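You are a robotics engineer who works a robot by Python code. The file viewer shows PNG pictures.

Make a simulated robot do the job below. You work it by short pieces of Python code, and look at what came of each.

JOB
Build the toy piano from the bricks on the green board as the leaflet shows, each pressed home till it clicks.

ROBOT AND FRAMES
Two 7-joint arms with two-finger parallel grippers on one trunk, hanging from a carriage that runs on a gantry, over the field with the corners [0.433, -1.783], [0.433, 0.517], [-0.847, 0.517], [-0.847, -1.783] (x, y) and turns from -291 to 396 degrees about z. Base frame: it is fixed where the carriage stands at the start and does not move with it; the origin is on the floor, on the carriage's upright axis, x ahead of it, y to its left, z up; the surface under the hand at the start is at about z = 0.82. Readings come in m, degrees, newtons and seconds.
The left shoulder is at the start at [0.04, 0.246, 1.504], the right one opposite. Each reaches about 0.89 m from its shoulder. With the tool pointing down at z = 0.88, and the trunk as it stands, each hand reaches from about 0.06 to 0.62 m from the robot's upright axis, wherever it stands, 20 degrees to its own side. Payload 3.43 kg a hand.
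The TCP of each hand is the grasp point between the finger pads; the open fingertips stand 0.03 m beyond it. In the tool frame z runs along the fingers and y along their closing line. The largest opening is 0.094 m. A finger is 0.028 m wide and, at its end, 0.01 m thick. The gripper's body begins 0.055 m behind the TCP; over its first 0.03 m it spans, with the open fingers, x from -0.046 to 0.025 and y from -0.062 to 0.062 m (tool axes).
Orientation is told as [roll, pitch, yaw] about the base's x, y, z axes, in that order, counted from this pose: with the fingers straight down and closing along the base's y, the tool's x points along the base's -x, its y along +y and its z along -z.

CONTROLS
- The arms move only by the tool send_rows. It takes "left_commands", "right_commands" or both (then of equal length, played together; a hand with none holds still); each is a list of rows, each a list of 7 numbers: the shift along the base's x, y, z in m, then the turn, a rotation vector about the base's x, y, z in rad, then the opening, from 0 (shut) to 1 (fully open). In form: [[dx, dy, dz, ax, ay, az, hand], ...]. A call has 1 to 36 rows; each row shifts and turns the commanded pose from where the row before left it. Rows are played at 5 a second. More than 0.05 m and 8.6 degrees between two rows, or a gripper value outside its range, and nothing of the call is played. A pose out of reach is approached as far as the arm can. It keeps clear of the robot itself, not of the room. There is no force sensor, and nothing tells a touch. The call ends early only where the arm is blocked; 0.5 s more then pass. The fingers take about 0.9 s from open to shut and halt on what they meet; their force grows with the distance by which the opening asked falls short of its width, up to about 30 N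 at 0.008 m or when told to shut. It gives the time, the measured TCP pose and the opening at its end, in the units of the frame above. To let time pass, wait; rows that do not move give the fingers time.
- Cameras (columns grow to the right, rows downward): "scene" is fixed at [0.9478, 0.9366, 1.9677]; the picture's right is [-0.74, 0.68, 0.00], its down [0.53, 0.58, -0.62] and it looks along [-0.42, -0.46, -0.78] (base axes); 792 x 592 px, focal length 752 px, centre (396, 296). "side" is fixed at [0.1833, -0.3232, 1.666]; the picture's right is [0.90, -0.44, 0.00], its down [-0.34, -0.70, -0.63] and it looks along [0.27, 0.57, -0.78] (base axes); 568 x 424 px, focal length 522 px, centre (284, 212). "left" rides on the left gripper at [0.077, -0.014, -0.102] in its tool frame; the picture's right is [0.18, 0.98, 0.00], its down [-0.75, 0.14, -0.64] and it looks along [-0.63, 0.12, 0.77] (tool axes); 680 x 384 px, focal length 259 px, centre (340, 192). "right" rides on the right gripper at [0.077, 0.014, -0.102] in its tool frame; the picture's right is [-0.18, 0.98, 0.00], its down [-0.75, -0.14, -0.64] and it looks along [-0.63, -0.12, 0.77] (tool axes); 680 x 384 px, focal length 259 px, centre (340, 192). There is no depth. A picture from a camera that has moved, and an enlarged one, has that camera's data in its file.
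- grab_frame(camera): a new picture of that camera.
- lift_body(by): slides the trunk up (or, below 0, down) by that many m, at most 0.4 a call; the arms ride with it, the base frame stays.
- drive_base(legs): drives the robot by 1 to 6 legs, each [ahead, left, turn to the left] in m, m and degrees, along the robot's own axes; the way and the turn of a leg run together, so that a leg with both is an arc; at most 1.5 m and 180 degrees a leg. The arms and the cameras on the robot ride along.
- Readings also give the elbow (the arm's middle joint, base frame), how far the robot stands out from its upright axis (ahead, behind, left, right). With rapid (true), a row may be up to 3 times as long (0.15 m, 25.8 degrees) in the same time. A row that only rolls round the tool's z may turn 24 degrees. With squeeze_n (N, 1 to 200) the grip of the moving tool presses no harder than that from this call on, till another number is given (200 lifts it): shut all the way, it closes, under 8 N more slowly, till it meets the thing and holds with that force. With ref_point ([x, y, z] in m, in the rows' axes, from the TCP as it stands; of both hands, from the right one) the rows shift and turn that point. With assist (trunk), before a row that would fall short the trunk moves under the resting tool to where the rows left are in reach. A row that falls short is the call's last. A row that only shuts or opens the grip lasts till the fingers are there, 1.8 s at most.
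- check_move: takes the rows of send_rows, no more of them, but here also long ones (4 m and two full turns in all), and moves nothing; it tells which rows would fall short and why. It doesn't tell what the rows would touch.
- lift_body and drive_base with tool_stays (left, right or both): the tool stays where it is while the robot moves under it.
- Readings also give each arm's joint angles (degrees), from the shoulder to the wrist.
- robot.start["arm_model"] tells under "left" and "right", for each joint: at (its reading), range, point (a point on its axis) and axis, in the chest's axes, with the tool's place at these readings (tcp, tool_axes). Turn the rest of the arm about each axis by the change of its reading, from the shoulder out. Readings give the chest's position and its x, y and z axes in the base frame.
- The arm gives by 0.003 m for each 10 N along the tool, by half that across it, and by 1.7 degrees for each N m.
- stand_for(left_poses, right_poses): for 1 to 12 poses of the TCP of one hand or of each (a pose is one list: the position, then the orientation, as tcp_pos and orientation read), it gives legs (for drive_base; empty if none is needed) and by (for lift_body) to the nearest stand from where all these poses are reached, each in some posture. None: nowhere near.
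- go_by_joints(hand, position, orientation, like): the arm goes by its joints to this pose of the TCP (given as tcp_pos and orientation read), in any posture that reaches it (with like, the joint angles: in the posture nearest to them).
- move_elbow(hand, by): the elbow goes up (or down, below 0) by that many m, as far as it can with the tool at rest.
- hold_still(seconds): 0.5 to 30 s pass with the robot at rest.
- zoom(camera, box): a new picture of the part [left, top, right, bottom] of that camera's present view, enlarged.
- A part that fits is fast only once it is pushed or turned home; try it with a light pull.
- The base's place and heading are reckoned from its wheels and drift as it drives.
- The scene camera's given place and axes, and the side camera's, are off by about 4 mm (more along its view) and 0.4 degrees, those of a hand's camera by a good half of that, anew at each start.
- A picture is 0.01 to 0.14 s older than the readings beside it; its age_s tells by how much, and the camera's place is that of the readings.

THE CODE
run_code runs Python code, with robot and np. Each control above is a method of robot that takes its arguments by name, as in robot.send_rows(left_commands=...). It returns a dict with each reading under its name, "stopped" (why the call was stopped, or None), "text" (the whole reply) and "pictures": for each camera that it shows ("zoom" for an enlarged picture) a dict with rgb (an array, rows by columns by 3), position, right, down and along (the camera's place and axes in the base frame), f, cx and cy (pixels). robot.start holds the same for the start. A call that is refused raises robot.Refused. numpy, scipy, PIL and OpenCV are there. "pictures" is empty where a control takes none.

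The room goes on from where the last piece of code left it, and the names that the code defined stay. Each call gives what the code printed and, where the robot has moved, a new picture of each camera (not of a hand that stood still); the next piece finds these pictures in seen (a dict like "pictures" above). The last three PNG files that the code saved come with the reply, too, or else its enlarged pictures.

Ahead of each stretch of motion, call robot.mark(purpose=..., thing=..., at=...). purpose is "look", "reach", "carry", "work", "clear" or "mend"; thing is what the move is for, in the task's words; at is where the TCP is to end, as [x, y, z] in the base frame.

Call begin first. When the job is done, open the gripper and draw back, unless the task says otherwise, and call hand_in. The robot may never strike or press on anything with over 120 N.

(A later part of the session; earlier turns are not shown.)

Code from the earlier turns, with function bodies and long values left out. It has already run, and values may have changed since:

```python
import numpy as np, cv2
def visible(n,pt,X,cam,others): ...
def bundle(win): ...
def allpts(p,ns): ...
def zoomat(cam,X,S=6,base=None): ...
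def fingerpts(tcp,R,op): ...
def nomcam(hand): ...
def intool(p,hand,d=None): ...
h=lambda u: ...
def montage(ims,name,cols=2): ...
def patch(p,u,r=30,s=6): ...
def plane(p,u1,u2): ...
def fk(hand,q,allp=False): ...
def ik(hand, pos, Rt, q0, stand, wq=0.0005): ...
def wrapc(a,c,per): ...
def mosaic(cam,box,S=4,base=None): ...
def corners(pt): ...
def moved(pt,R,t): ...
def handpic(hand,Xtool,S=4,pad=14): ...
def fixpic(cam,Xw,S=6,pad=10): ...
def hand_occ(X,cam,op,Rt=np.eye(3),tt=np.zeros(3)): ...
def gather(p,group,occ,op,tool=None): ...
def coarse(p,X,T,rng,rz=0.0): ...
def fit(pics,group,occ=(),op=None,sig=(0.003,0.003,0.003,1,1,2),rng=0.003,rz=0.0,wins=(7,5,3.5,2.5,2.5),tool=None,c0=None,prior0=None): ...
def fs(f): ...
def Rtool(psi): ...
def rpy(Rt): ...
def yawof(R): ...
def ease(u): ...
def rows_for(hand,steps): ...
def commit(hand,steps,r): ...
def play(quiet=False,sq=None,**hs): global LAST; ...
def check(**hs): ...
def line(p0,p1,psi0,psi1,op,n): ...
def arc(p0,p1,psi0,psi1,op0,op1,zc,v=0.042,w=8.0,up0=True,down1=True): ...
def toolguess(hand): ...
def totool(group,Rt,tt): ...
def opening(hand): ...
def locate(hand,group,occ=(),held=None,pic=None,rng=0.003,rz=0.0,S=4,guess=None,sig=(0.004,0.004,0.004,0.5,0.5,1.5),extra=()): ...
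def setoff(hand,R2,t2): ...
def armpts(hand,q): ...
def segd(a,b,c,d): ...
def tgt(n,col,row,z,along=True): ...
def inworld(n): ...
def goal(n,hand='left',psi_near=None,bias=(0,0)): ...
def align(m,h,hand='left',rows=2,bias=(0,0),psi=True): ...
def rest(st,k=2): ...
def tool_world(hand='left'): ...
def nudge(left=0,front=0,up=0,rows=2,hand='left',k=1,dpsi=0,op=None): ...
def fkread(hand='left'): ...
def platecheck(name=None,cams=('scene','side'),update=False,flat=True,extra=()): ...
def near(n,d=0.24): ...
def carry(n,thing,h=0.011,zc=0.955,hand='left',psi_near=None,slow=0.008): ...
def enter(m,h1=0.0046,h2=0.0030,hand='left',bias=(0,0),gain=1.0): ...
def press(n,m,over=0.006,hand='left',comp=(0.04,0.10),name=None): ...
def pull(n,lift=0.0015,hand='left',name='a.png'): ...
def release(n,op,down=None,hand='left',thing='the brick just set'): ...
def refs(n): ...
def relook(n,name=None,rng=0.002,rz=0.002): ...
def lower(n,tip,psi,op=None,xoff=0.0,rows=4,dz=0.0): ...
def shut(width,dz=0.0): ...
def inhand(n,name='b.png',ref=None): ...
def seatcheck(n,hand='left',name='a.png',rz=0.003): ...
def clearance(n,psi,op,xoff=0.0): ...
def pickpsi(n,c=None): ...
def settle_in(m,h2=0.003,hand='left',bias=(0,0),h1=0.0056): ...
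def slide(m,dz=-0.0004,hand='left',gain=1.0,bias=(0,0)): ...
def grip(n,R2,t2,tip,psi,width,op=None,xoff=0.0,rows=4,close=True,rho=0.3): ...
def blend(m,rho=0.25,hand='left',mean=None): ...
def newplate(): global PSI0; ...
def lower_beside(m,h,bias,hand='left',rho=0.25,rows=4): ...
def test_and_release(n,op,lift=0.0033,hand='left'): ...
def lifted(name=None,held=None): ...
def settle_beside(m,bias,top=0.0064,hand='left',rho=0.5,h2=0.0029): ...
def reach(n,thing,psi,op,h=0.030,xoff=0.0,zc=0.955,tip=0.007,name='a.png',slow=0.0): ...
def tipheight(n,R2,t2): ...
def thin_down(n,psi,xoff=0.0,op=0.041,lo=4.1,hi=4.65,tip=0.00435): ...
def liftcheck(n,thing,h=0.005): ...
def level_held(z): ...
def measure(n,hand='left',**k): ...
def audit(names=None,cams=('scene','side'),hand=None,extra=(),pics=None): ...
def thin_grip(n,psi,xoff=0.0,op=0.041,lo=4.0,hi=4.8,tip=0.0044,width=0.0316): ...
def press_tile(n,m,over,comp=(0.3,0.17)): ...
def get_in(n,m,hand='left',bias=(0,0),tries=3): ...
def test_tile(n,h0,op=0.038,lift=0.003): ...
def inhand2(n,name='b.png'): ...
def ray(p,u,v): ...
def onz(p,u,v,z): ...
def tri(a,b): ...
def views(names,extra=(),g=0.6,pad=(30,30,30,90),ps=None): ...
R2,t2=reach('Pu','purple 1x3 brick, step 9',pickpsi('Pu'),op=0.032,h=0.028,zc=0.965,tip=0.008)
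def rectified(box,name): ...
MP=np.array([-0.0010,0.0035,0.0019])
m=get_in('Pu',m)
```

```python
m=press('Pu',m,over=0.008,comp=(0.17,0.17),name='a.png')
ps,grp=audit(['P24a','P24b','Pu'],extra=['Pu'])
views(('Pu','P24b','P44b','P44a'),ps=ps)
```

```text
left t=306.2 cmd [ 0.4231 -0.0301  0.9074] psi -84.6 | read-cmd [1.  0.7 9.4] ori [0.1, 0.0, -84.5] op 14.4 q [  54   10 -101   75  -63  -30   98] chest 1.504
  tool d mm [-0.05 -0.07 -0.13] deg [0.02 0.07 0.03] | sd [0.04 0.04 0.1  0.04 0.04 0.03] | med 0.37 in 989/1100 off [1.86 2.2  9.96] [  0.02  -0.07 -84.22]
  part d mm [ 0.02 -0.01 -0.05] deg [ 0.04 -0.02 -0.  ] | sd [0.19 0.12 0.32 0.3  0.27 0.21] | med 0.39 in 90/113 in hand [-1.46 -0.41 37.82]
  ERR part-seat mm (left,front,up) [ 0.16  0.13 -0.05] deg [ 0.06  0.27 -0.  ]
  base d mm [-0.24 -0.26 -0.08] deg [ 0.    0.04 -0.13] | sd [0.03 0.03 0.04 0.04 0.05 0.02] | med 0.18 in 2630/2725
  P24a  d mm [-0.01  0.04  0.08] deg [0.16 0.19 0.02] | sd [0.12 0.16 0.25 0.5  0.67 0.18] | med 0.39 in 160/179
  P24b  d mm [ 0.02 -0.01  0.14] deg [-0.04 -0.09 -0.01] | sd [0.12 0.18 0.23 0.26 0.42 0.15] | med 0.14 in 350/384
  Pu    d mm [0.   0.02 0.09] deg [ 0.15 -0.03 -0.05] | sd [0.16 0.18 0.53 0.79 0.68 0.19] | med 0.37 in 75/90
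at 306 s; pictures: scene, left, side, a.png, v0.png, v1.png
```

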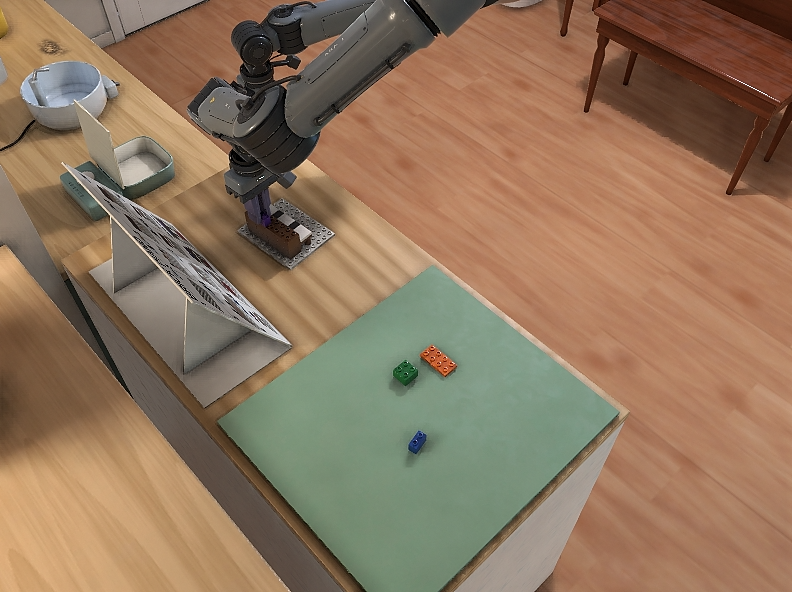

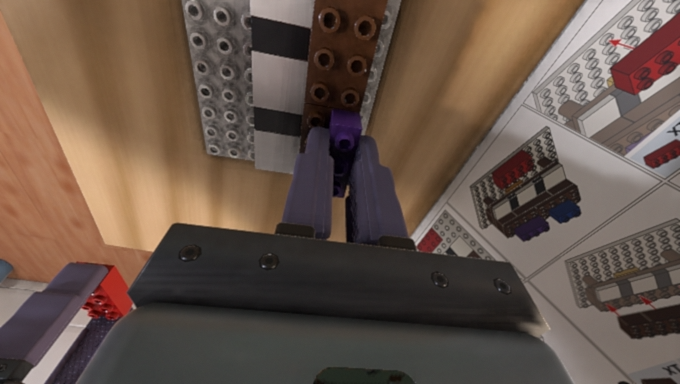

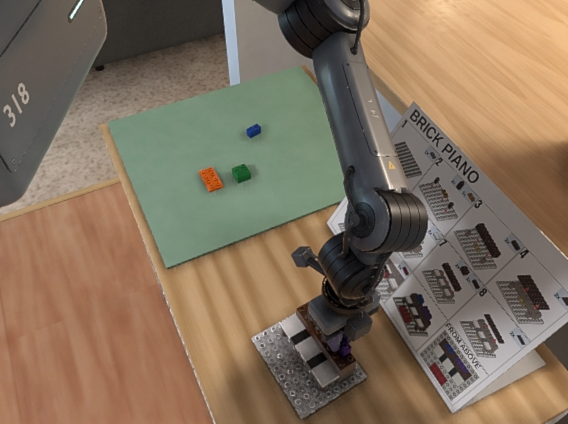

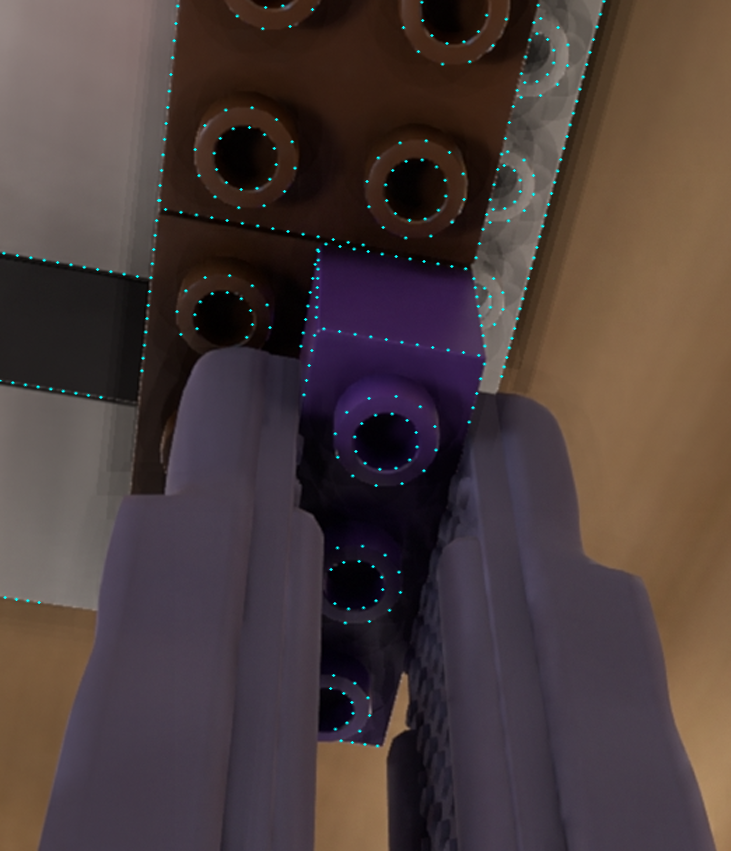

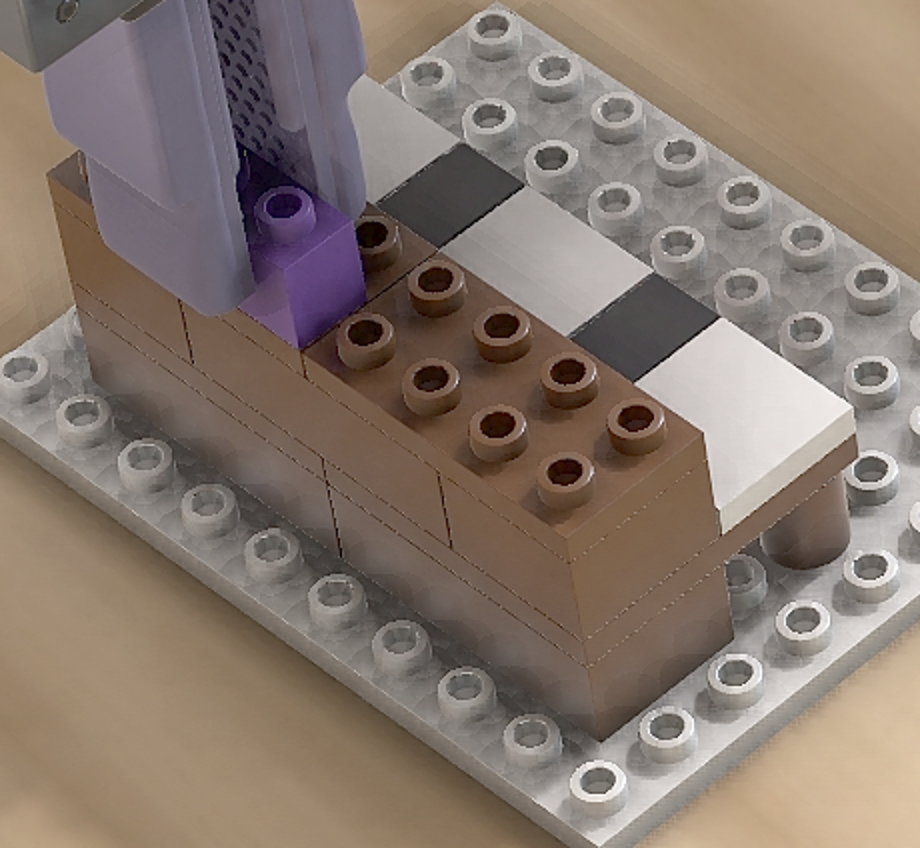

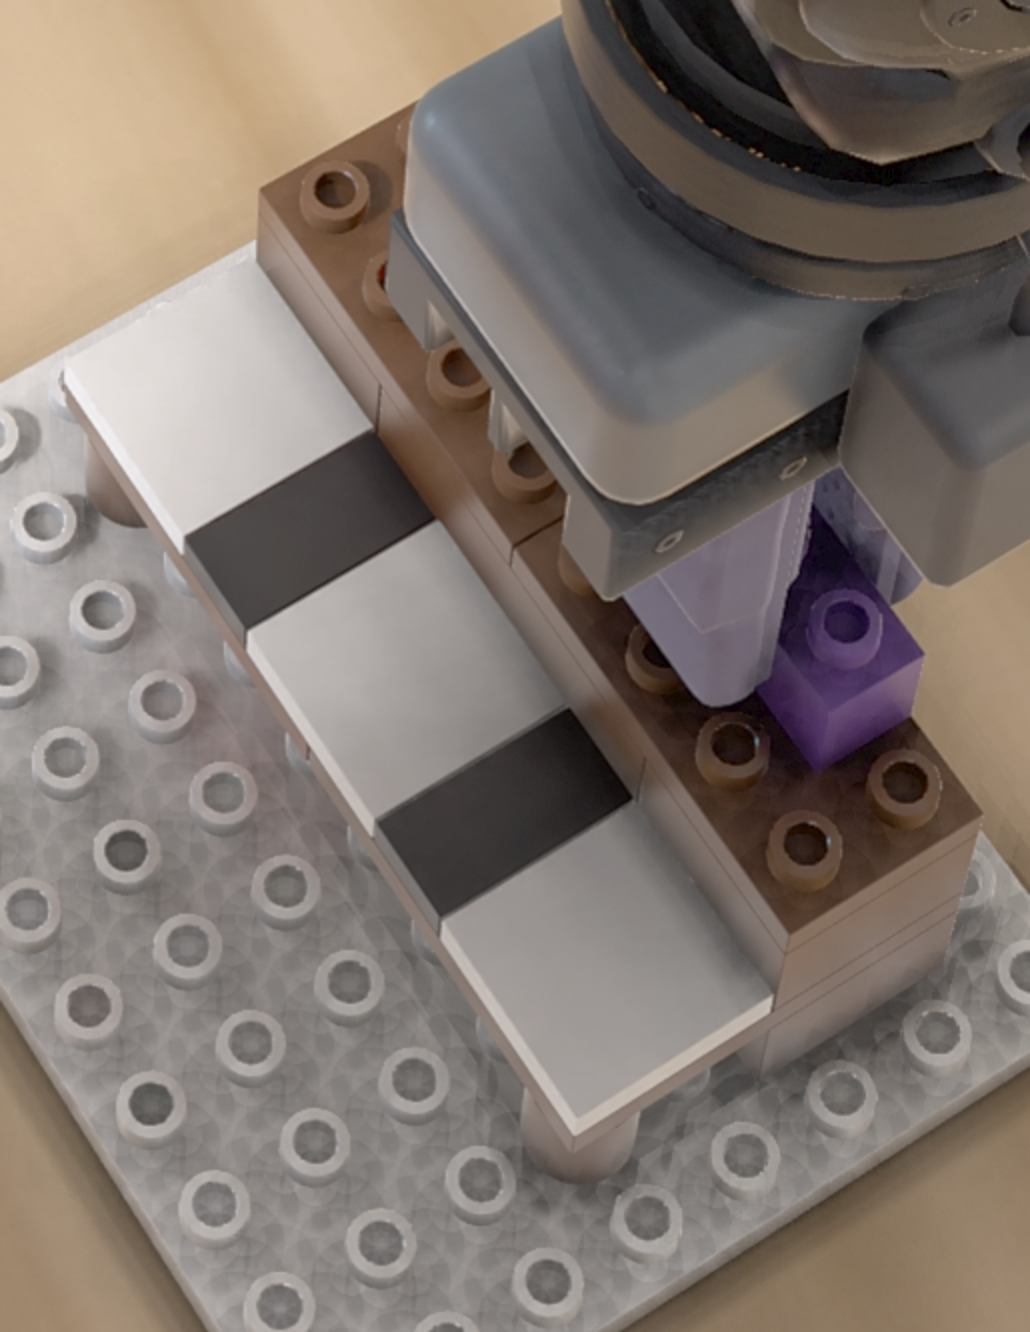

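```python
f,ps=platecheck(update=True);newplate()
test_and_release('Pu',op=0.024,lift=0.0023)
```

```text
plate d mm [-0.23 -0.26 -0.01] deg [ 0.    0.   -0.13] | sd [0.02 0.02 0.02 0.01 0.01 0.02] | med 0.23 in 4100/4432
left t=307.3 cmd [ 0.4246 -0.0313  0.9177] psi -84.6 | read-cmd [-0.9  3.8  0.7] ori [0.2, 0.1, -84.5] op 14.4 q [  54   10 -100   75  -64  -30   98] chest 1.504
  tool d mm [ 0.28  0.19 -0.08] deg [-0.32  0.07 -0.13] | sd [0.04 0.04 0.1  0.04 0.05 0.03] | med 0.38 in 1000/1106 off [ 0.32  3.07 -0.29] [ -0.32  -0.07 -84.35]
  part d mm [ 0.01 -0.01 -0.03] deg [ 0.09 -0.04 -0.03] | sd [0.19 0.13 0.27 0.31 0.27 0.26] | med 0.37 in 88/113 in hand [-1.47 -0.4  37.85]
  ERR part-seat mm (left,front,up) [ 0.15  0.12 -0.03] deg [-0.    0.66  0.02]
  plate lifted by about 2.4 mm reading says [-0.9  3.8  3. ]
  plate d mm [-0.3   0.96  1.23] deg [ 0.11 -0.45 -0.03] | sd [0.02 0.03 0.03 0.03 0.04 0.02] | med 0.22 in 4094/4457
  PULL: base rose 1.51 mm there; part over seat -0.03
at 308 s; pictures: scene, left, side, 2650_zoom.png, 2651_zoom.png, 2652_zoom.png
```

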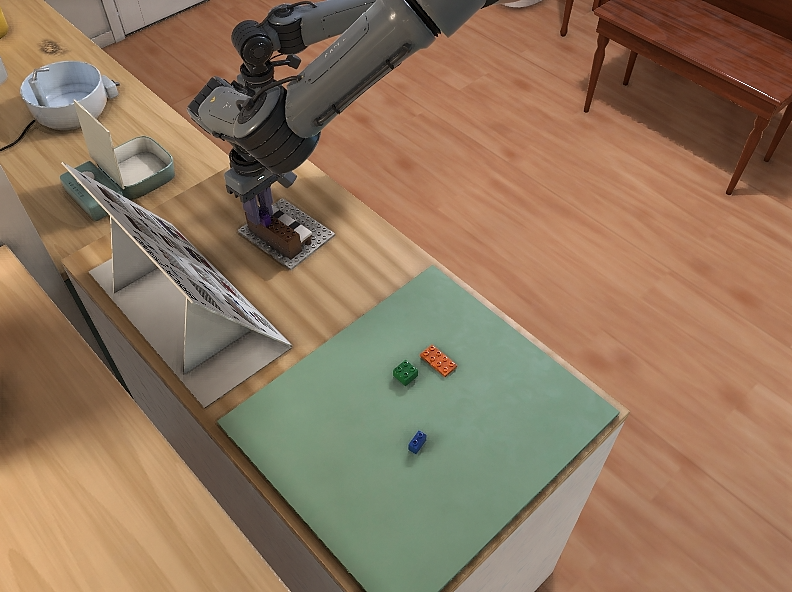

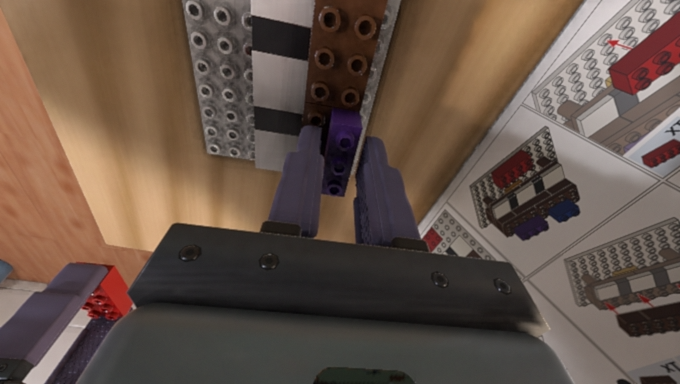

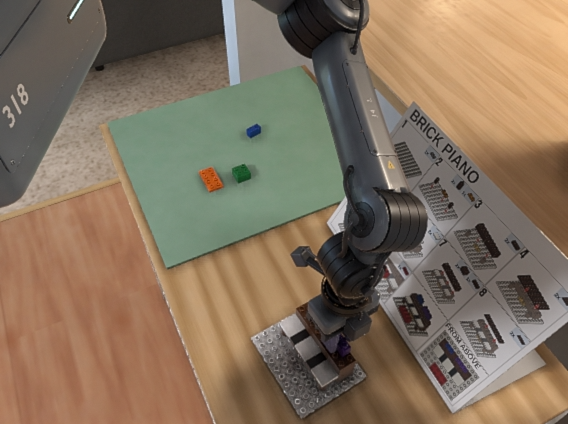

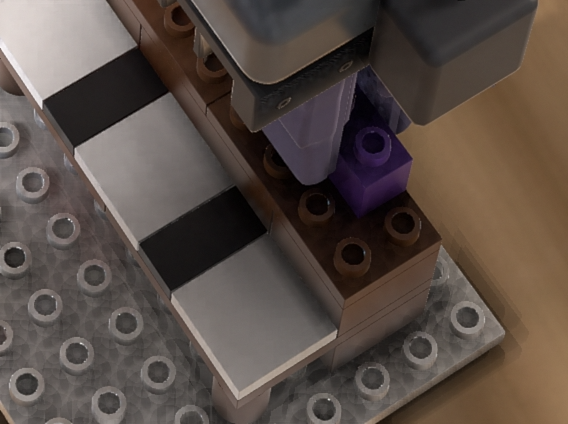

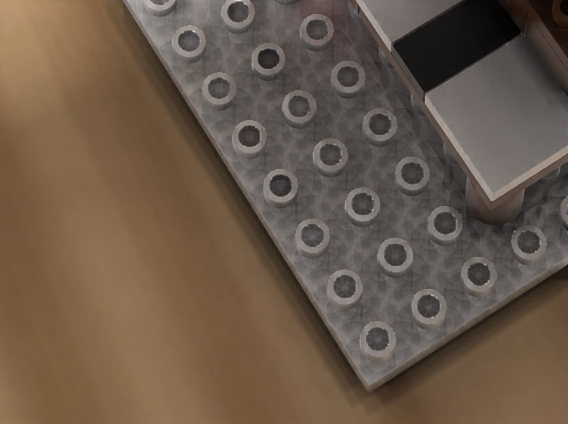

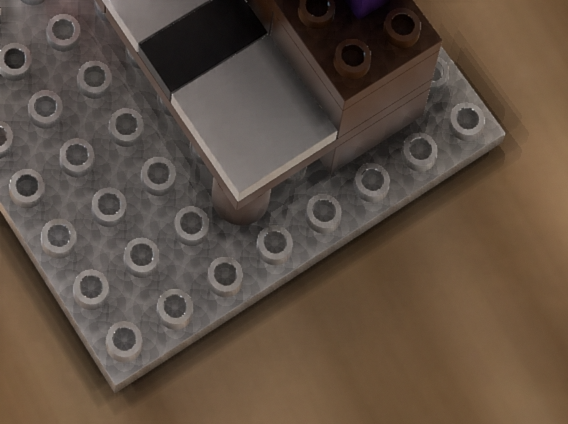

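```python
R2,t2=reach('Bl','blue 1x2 brick, step 9',pickpsi('Bl'),op=0.032,h=0.028,zc=0.975,tip=0.008)
ps,grp=audit(['P24a','P24b','Pu','W1','K1','K2','W2','W3'])
```

```text
left t=312.5 cmd [0.5241 0.5273 0.8868] psi -166.5 | read-cmd [-1.9  4.3  1.2] ori [0.0, 0.3, -166.6] op 31.4 q [  48   79 -124   91  -14   -8  -38] chest 1.503
  plate d mm [-0.43  0.58  0.  ] deg [ 0.    0.   -0.08] | sd [0.02 0.02 0.02 0.01 0.01 0.02] | med 0.25 in 5234/5655
  tool d mm [0.69 2.95 1.4 ] deg [0.18 0.04 0.13] | sd [0.28 0.1  0.54 0.26 0.32 0.24] | med 0.30 in 151/167 [-1.96  5.21  3.49] [   0.18   -0.04 -166.56]
  part in tool [ 0.7   2.86 59.4 ] yaw -0.13
  base d mm [-0.02  0.01 -0.06] deg [-0.    0.04  0.02] | sd [0.03 0.03 0.04 0.04 0.05 0.02] | med 0.18 in 2644/2734
  P24a  d mm [ 0.04 -0.02  0.22] deg [ 0.23 -0.22 -0.  ] | sd [0.08 0.08 0.12 0.29 0.48 0.12] | med 0.28 in 412/442
  P24b  d mm [ 0.03 -0.06  0.14] deg [-0.03 -0.01 -0.04] | sd [0.06 0.06 0.07 0.2  0.35 0.11] | med 0.22 in 671/716
  Pu    d mm [-0.07 -0.05  0.13] deg [ 0.05  0.09 -0.08] | sd [0.09 0.11 0.1  0.28 0.32 0.14] | med 0.23 in 410/446
  W1    d mm [-0.02  0.05  0.31] deg [ 0.52  0.07 -0.01] | sd [0.09 0.1  0.18 0.55 0.71 0.18] | med 0.18 in 153/155
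  K1    d mm [-0.07  0.23  0.47] deg [-0.73 -0.18 -0.01] | sd [0.13 0.14 0.27 0.81 0.8  0.19] | med 0.60 in 98/116
  K2    d mm [-0.05  0.13  0.02] deg [-0.49 -0.04 -0.02] | sd [0.12 0.16 0.3  0.89 0.83 0.2 ] | med 0.47 in 64/93
  W2    d mm [-0.04 -0.01  0.12] deg [-0.1   0.09  0.03] | sd [0.09 0.1  0.25 0.69 0.75 0.18] | med 0.27 in 151/166
  W3    d mm [0.05 0.01 0.21] deg [-0.34  0.33 -0.01] | sd [0.09 0.1  0.15 0.51 0.64 0.18] | med 0.14 in 181/185
at 313 s; pictures: scene, left, side, a.png
```

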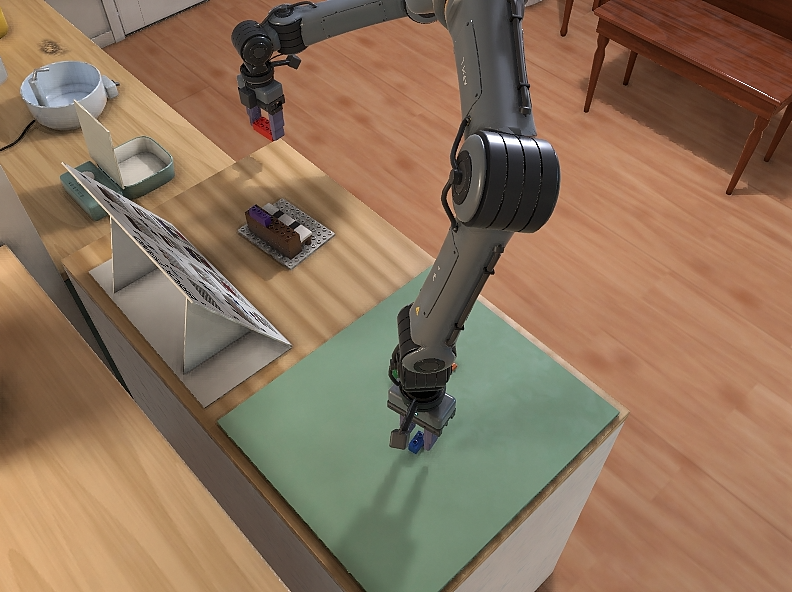

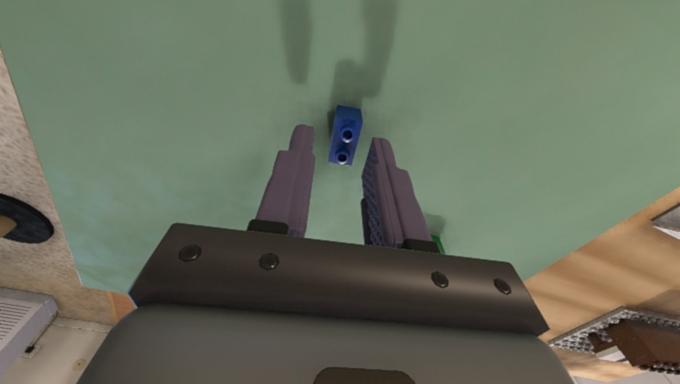

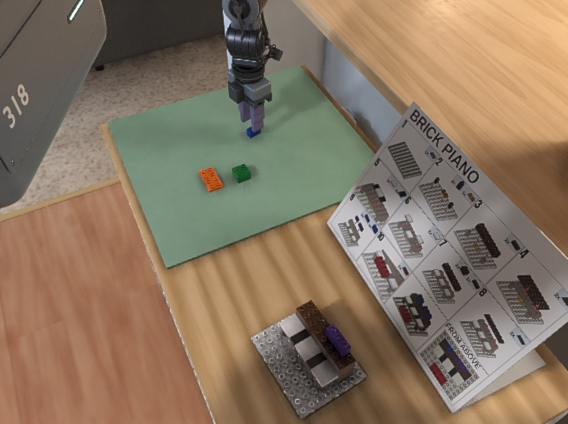

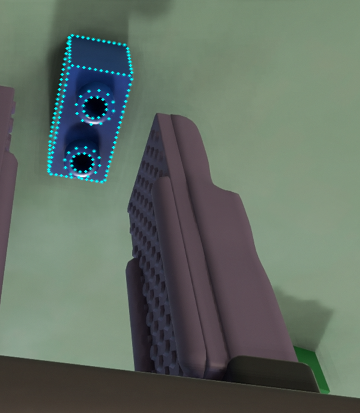

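```python
grip('Bl',R2,t2,0.008,pickpsi('Bl'),0.0156,op=0.029,rho=0.5)
pic=inhand2('Bl')
```

```text
left t=314.2 cmd [0.5248 0.5259 0.8661] psi -166.6 | read-cmd [-1.5  3.2 -0.1] ori [-0.1, 0.0, -166.6] op 14.2 q [  45   75 -124   86  -13   -7  -36] chest 1.503
  tool d mm [-0.48 -0.29 -0.78] deg [ 0.03  0.05 -0.21] | sd [0.37 0.16 0.69 0.39 0.37 0.52] | med 0.40 in 57/80 [-0.72  3.65  2.01] [   0.03   -0.05 -166.9 ]
  part d mm [-0.   -0.    0.03] deg [ 0.02  0.07 -0.03] | sd [0.31 0.23 0.59 0.53 0.46 0.56] | med 0.44 in 59/80
  in hand [-0.48 -0.29 37.25] [   0.05   -0.12 -179.76]
at 314 s; pictures: scene, left, side, b.png
```

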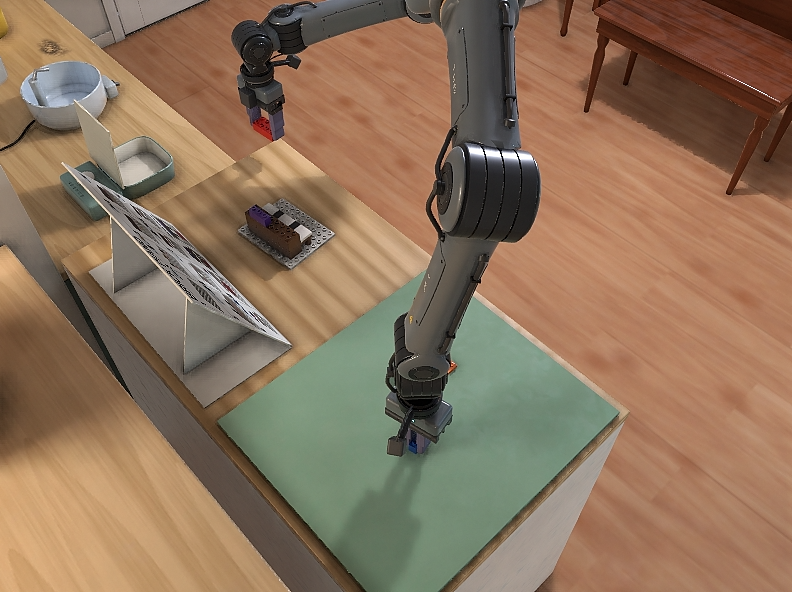

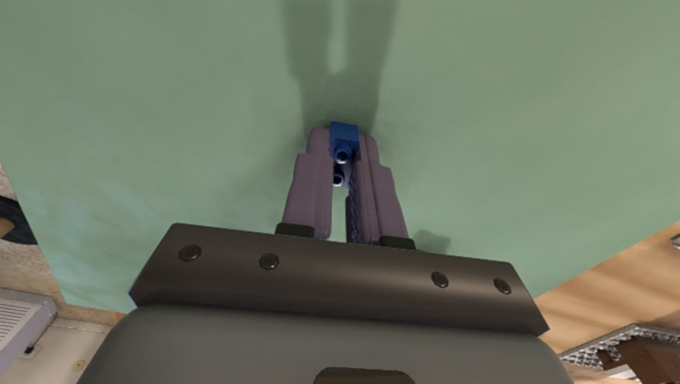

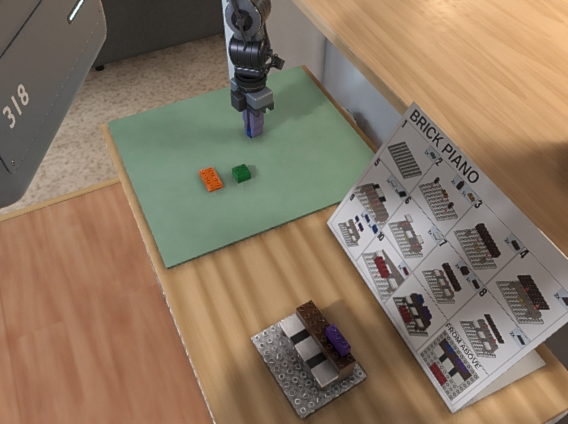

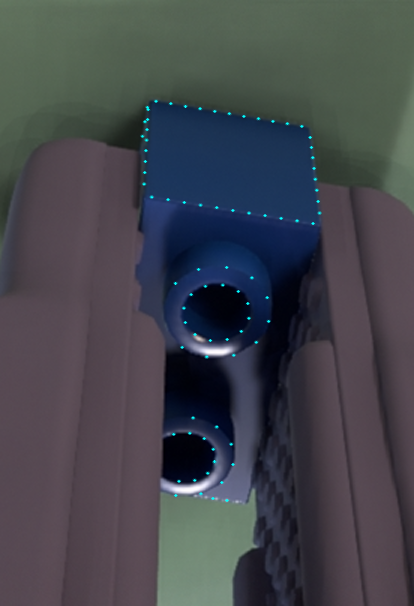

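```python
MP=np.array([-0.0006,0.0035,0.0018])
OFFP=dict(p=MP.copy(),psi=0.0)
carry('Bl','blue 1x2 brick, step 9',h=0.010,zc=0.98)
m=measure('Bl',update=False,rz=0.003)
```

```text
left t=318.9 cmd [0.4194 0.0233 0.925 ] psi -84.5 | read-cmd [-0.4  1.3 -0.4] ori [0.0, 0.2, -84.3] op 14.2 q [  52   19 -100   88  -65  -34  100] chest 1.503
  fk-cmd [-1.1  2.8 -0. ]
  tool d mm [-0.47 -0.04  0.01] deg [-0.11 -0.11  0.06] | sd [0.04 0.05 0.1  0.05 0.03 0.02] | med 0.36 in 1533/1659 off [-0.54  3.92  1.81] [ -0.11   0.11 -84.45]
  part d mm [ 0.08 -0.06 -0.05] deg [ 0.17  0.17 -0.05] | sd [0.21 0.15 0.32 0.36 0.34 0.37] | med 0.45 in 62/80 in hand [-0.4  -0.35 37.2 ]
  ERR part-seat mm (left,front,up) [ 0.56  0.03 10.06] deg [0.36 0.37 0.11]
at 319 s; pictures: scene, left, side, a.png
```

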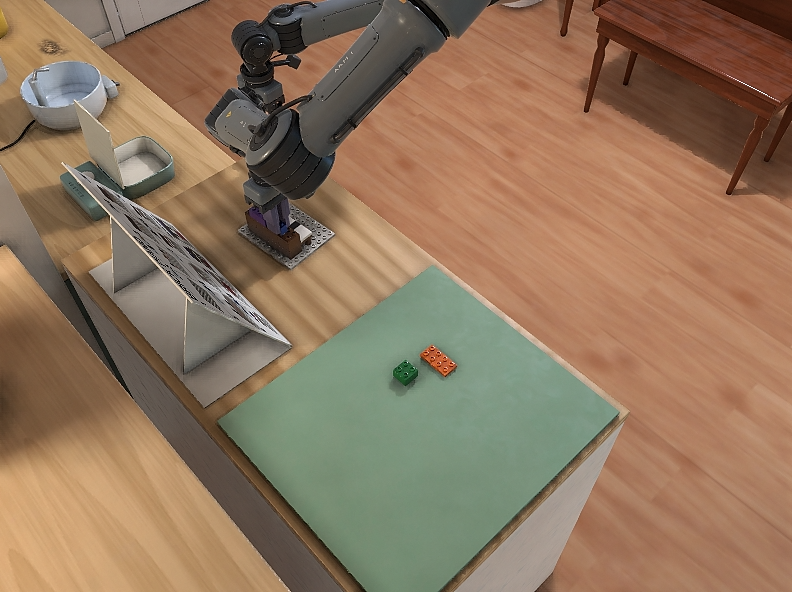

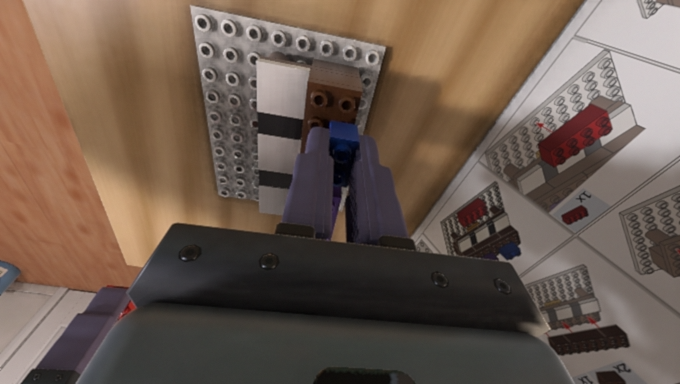

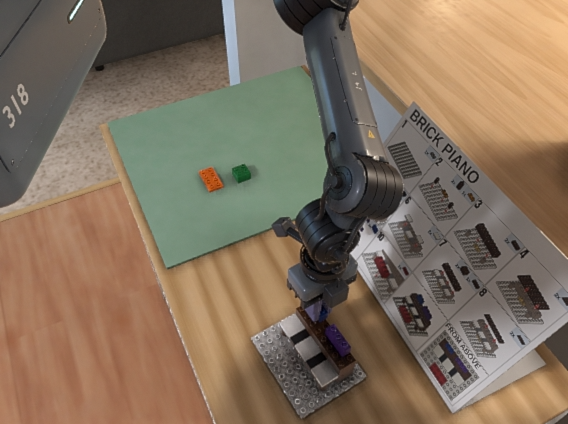

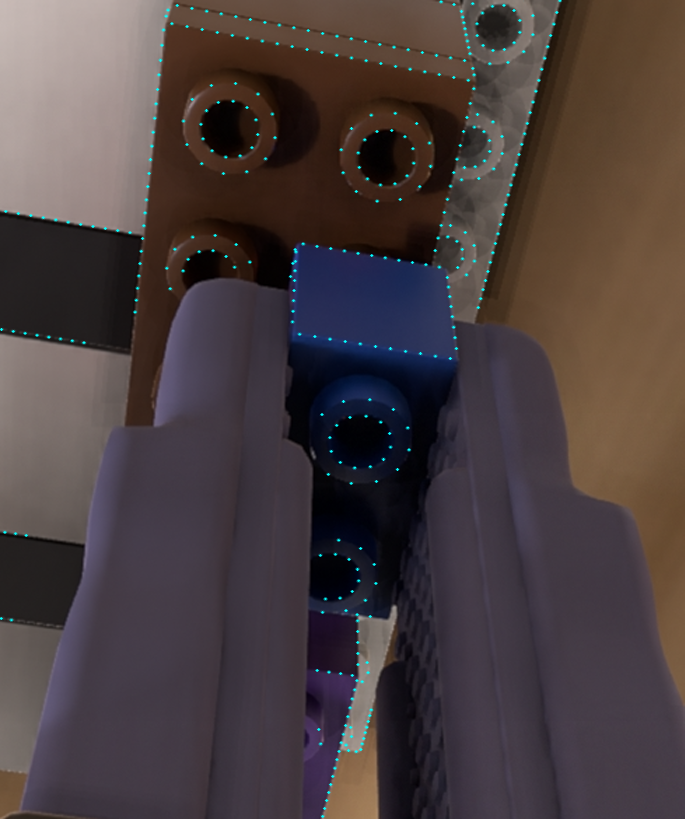

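```python
robot.mark(purpose='work',thing='press the blue 1x2 brick home, step 9',at=list(map(float,goal('Bl')[1])))
m=get_in('Bl',m)
```

```text
left t=320.2 cmd [0.4195 0.0229 0.918 ] psi -84.6 | read-cmd [-1.   3.8  1. ] ori [-0.1, 0.1, -84.3] op 14.2 q [  52   19 -100   86  -64  -34   99] chest 1.504
  tool d mm [0.1  0.09 0.24] deg [-0.15 -0.05  0.11] | sd [0.04 0.05 0.1  0.05 0.03 0.02] | med 0.36 in 1506/1637 off [-0.53  3.8   2.05] [ -0.15   0.05 -84.44]
  part d mm [ 0.13 -0.03 -0.1 ] deg [0.06 0.1  0.03] | sd [0.2  0.15 0.33 0.38 0.34 0.37] | med 0.47 in 61/80 in hand [-0.35 -0.33 37.15]
  ERR part-seat mm (left,front,up) [ 0.1  -0.05  3.3 ] deg [0.24 0.29 0.03]
at 320 s; pictures: scene, left, side, a.png
```

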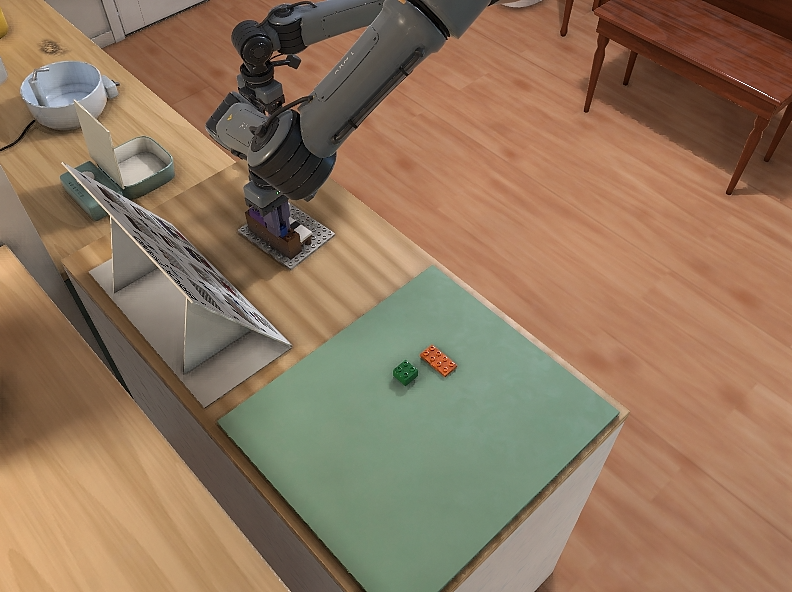

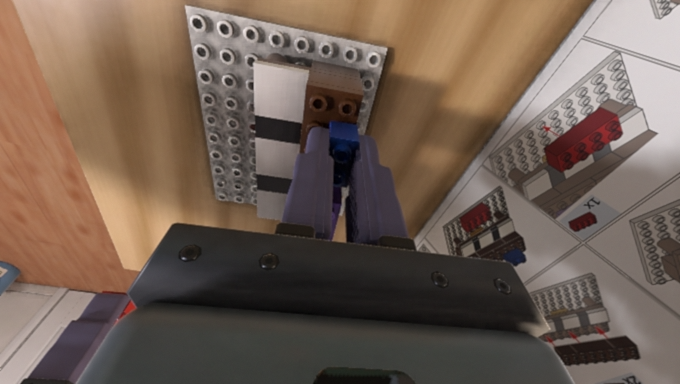

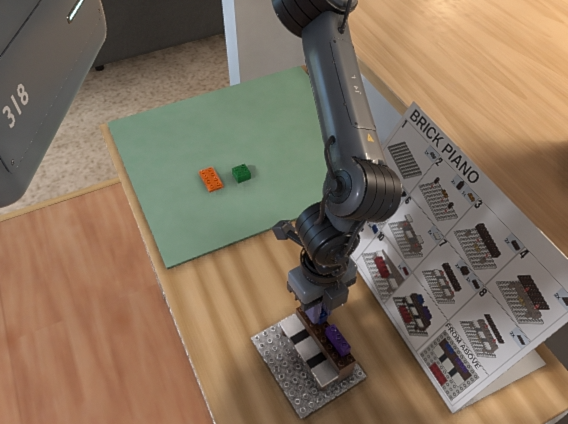

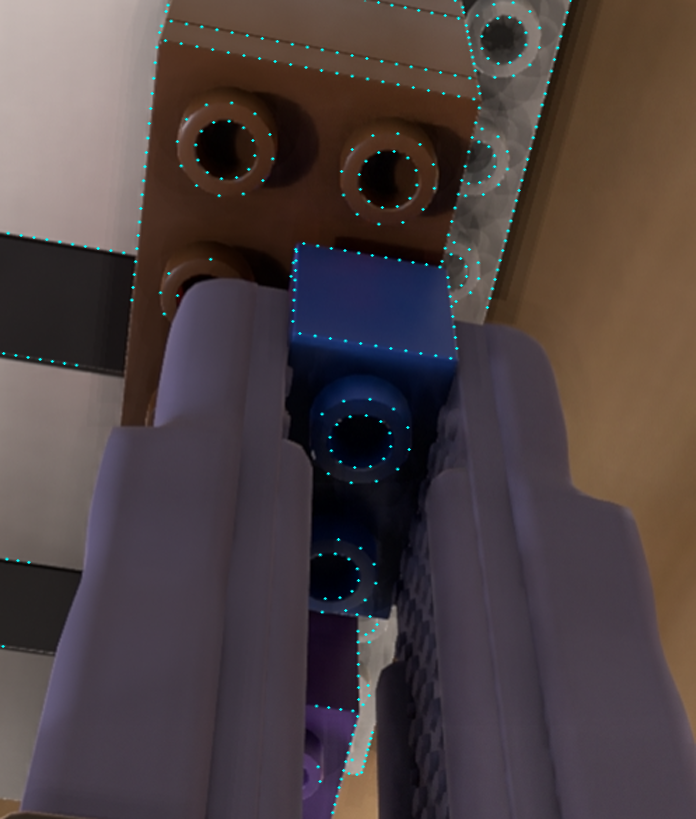

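```python
m=press('Bl',m,over=0.0075,comp=(0.15,0.17),name='a.png')
ps,grp=audit(['P24a','P24b','Pu','Bl'],extra=['Bl'])
views(('Pu','Bl','P44b','P44a'),ps=ps)
```

```text
left t=321.3 cmd [0.4182 0.0239 0.9072] psi -84.6 | read-cmd [0.6 2.1 7.4] ori [-0.1, 0.1, -84.3] op 14.2 q [  52   18 -100   86  -63  -34   98] chest 1.504
  tool d mm [-0.03  0.11 -0.12] deg [-0.1  -0.05  0.01] | sd [0.04 0.04 0.1  0.05 0.03 0.02] | med 0.37 in 1493/1630 off [0.79 2.8  9.44] [ -0.1    0.05 -84.43]
  part d mm [ 0.04 -0.03 -0.14] deg [ 0.1  -0.11  0.  ] | sd [0.22 0.14 0.43 0.36 0.35 0.26] | med 0.48 in 67/80 in hand [-0.43 -0.32 37.11]
  ERR part-seat mm (left,front,up) [ 0.01 -0.03 -0.08] deg [0.04 0.25 0.07]
  base d mm [-0.1   0.02 -0.07] deg [-0.01  0.04 -0.  ] | sd [0.03 0.03 0.05 0.05 0.05 0.02] | med 0.18 in 2453/2536
  P24a  d mm [ 0.07 -0.02  0.22] deg [ 0.23 -0.21 -0.03] | sd [0.12 0.14 0.35 0.42 0.61 0.15] | med 0.35 in 267/282
  P24b  d mm [ 0.07 -0.03  0.14] deg [ 0.05 -0.02  0.01] | sd [0.11 0.17 0.18 0.47 0.58 0.16] | med 0.32 in 173/212
  Pu    d mm [-0.03  0.04 -0.12] deg [ 0.09  0.4  -0.04] | sd [0.15 0.17 0.51 0.45 0.42 0.17] | med 0.25 in 198/208
  Bl    d mm [ 0.05 -0.03  0.1 ] deg [ 0.48  0.26 -0.02] | sd [0.16 0.15 0.34 0.69 0.77 0.19] | med 0.32 in 61/64
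at 321 s; pictures: scene, left, side, a.png, v0.png, v1.png
```

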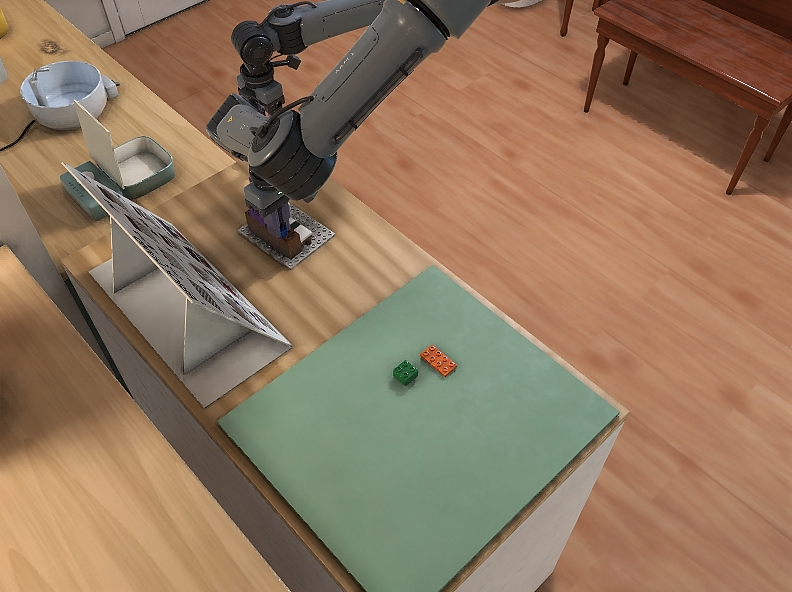

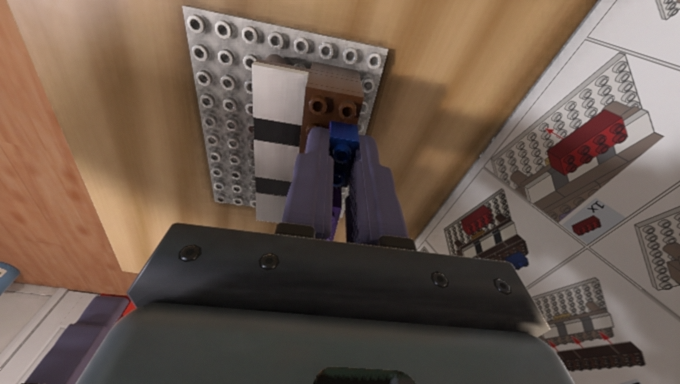

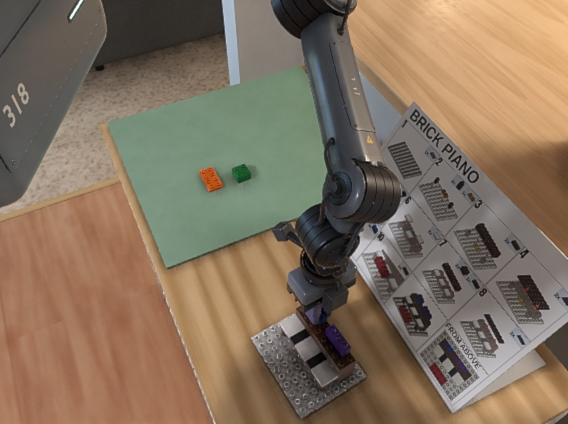

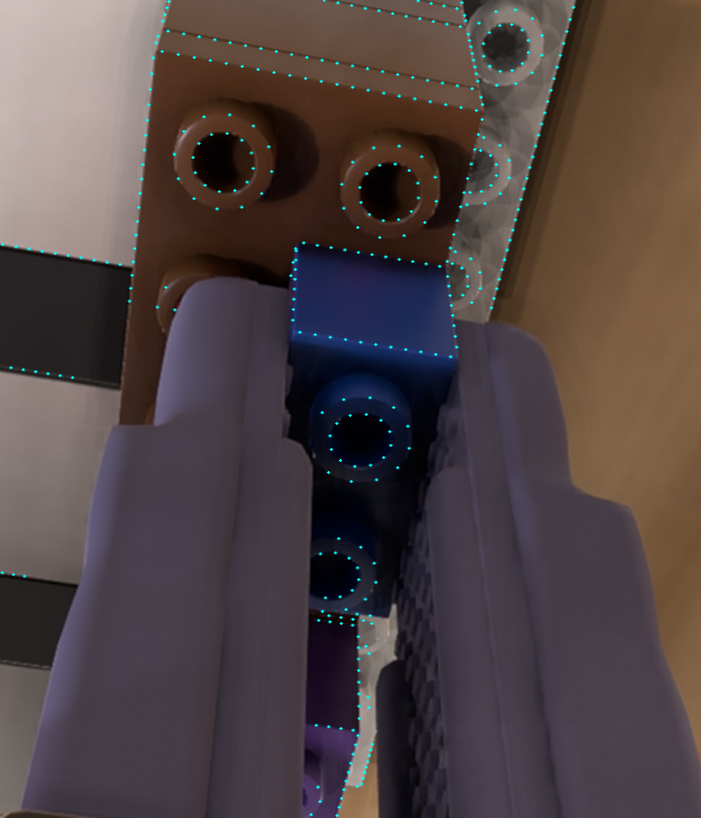

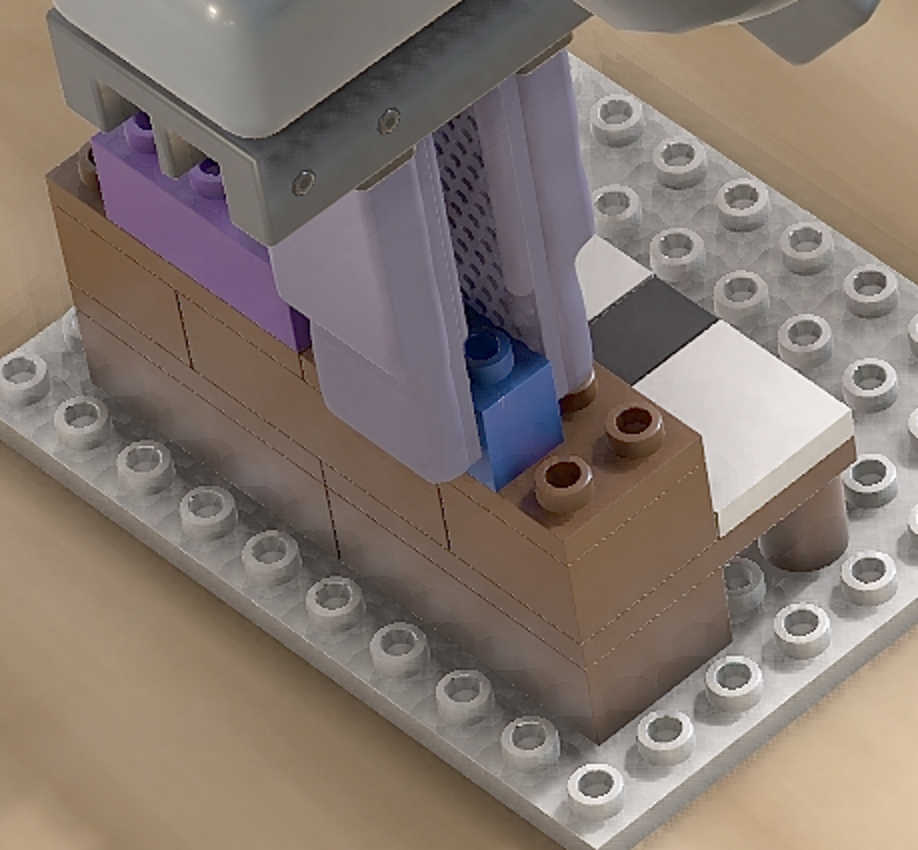

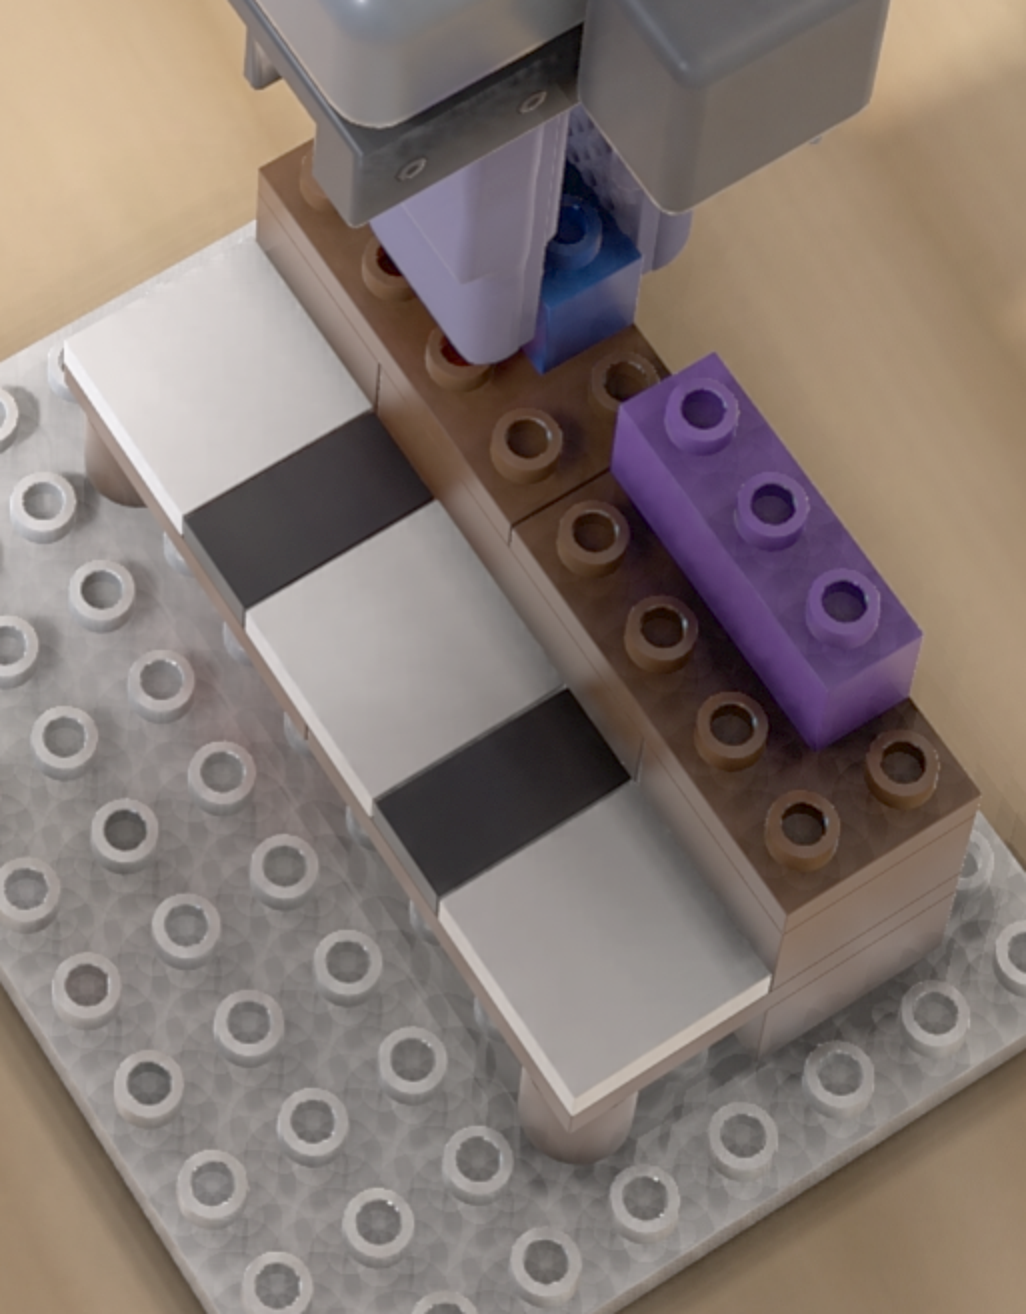

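```python
f,ps=platecheck(update=True);newplate()
test_and_release('Bl',op=0.024,lift=0.0019)
ps,grp=audit(['P24b','Pu','Bl'])
```

```text
plate d mm [-0.08  0.02 -0.01] deg [ 0.    0.   -0.01] | sd [0.02 0.02 0.02 0.01 0.01 0.02] | med 0.25 in 4048/4389
left t=322.2 cmd [0.4195 0.0229 0.9166] psi -84.6 | read-cmd [-0.3  2.9 -1.9] ori [-0.1, 0.1, -84.4] op 14.2 q [  52   18 -100   86  -63  -34   98] chest 1.503
  tool d mm [-0.05  0.19 -0.08] deg [-0.12 -0.08  0.02] | sd [0.04 0.04 0.1  0.05 0.03 0.02] | med 0.37 in 1492/1629 off [-0.66  3.8   0.08] [ -0.12   0.08 -84.42]
  part d mm [-0.05 -0.05 -0.03] deg [ 0.08 -0.08 -0.  ] | sd [0.27 0.17 0.33 0.39 0.4  0.38] | med 0.54 in 51/67 in hand [-0.52 -0.34 37.22]
  ERR part-seat mm (left,front,up) [-0.07  0.01 -0.15] deg [0.1  0.26 0.1 ]
  plate lifted by about 2.0 mm reading says [-0.3  2.9  0. ]
  plate d mm [ 0.39 -0.13 -0.05] deg [ 0.02  0.03 -0.07] | sd [0.03 0.03 0.04 0.04 0.04 0.02] | med 0.26 in 4043/4384
  PULL: base rose -0.06 mm there; part over seat -0.15
left t=323.1 cmd [0.4195 0.0229 0.9181] psi -84.6 | read-cmd [-1.8  1.3 -2.5] ori [0.0, 0.2, -84.3] op 14.2 q [  52   18 -100   86  -64  -34   99] chest 1.503
  tool d mm [-0.05  0.15 -0.03] deg [-0.6  -0.01  0.01] | sd [0.04 0.04 0.1  0.05 0.03 0.02] | med 0.35 in 1510/1633 off [-0.37  3.86 -1.38] [ -0.6    0.01 -84.41]
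  part d mm [ 0.01 -0.05 -0.06] deg [ 0.13 -0.08  0.03] | sd [0.21 0.15 0.32 0.38 0.35 0.38] | med 0.56 in 60/76 in hand [-0.47 -0.34 37.19]
  ERR part-seat mm (left,front,up) [-0.03  0.03 -0.07] deg [-0.03  0.79  0.08]
  plate lifted by about 3.4 mm reading says [-1.8  1.3  0.9]
  plate d mm [ 0.61 -0.39  0.84] deg [ 0.21 -0.53 -0.02] | sd [0.03 0.03 0.04 0.04 0.04 0.02] | med 0.24 in 4038/4388
  PULL: base rose 1.30 mm there; part over seat -0.07
  base d mm [ 0.23 -0.62 -0.06] deg [-0.01  0.04  0.06] | sd [0.03 0.04 0.05 0.05 0.05 0.02] | med 0.18 in 2428/2505
  P24b  d mm [ 0.04 -0.03  0.17] deg [ 0.07 -0.06 -0.  ] | sd [0.11 0.17 0.18 0.47 0.58 0.16] | med 0.31 in 168/218
  Pu    d mm [-0.04  0.05 -0.1 ] deg [ 0.12  0.33 -0.05] | sd [0.16 0.17 0.53 0.45 0.48 0.17] | med 0.29 in 175/194
  Bl    d mm [ 0.02 -0.05  0.17] deg [ 0.45  0.12 -0.01] | sd [0.15 0.15 0.29 0.66 0.67 0.19] | med 0.25 in 87/96
at 324 s; pictures: scene, left, side, 2781_zoom.png, 2782_zoom.png, 2783_zoom.png
```

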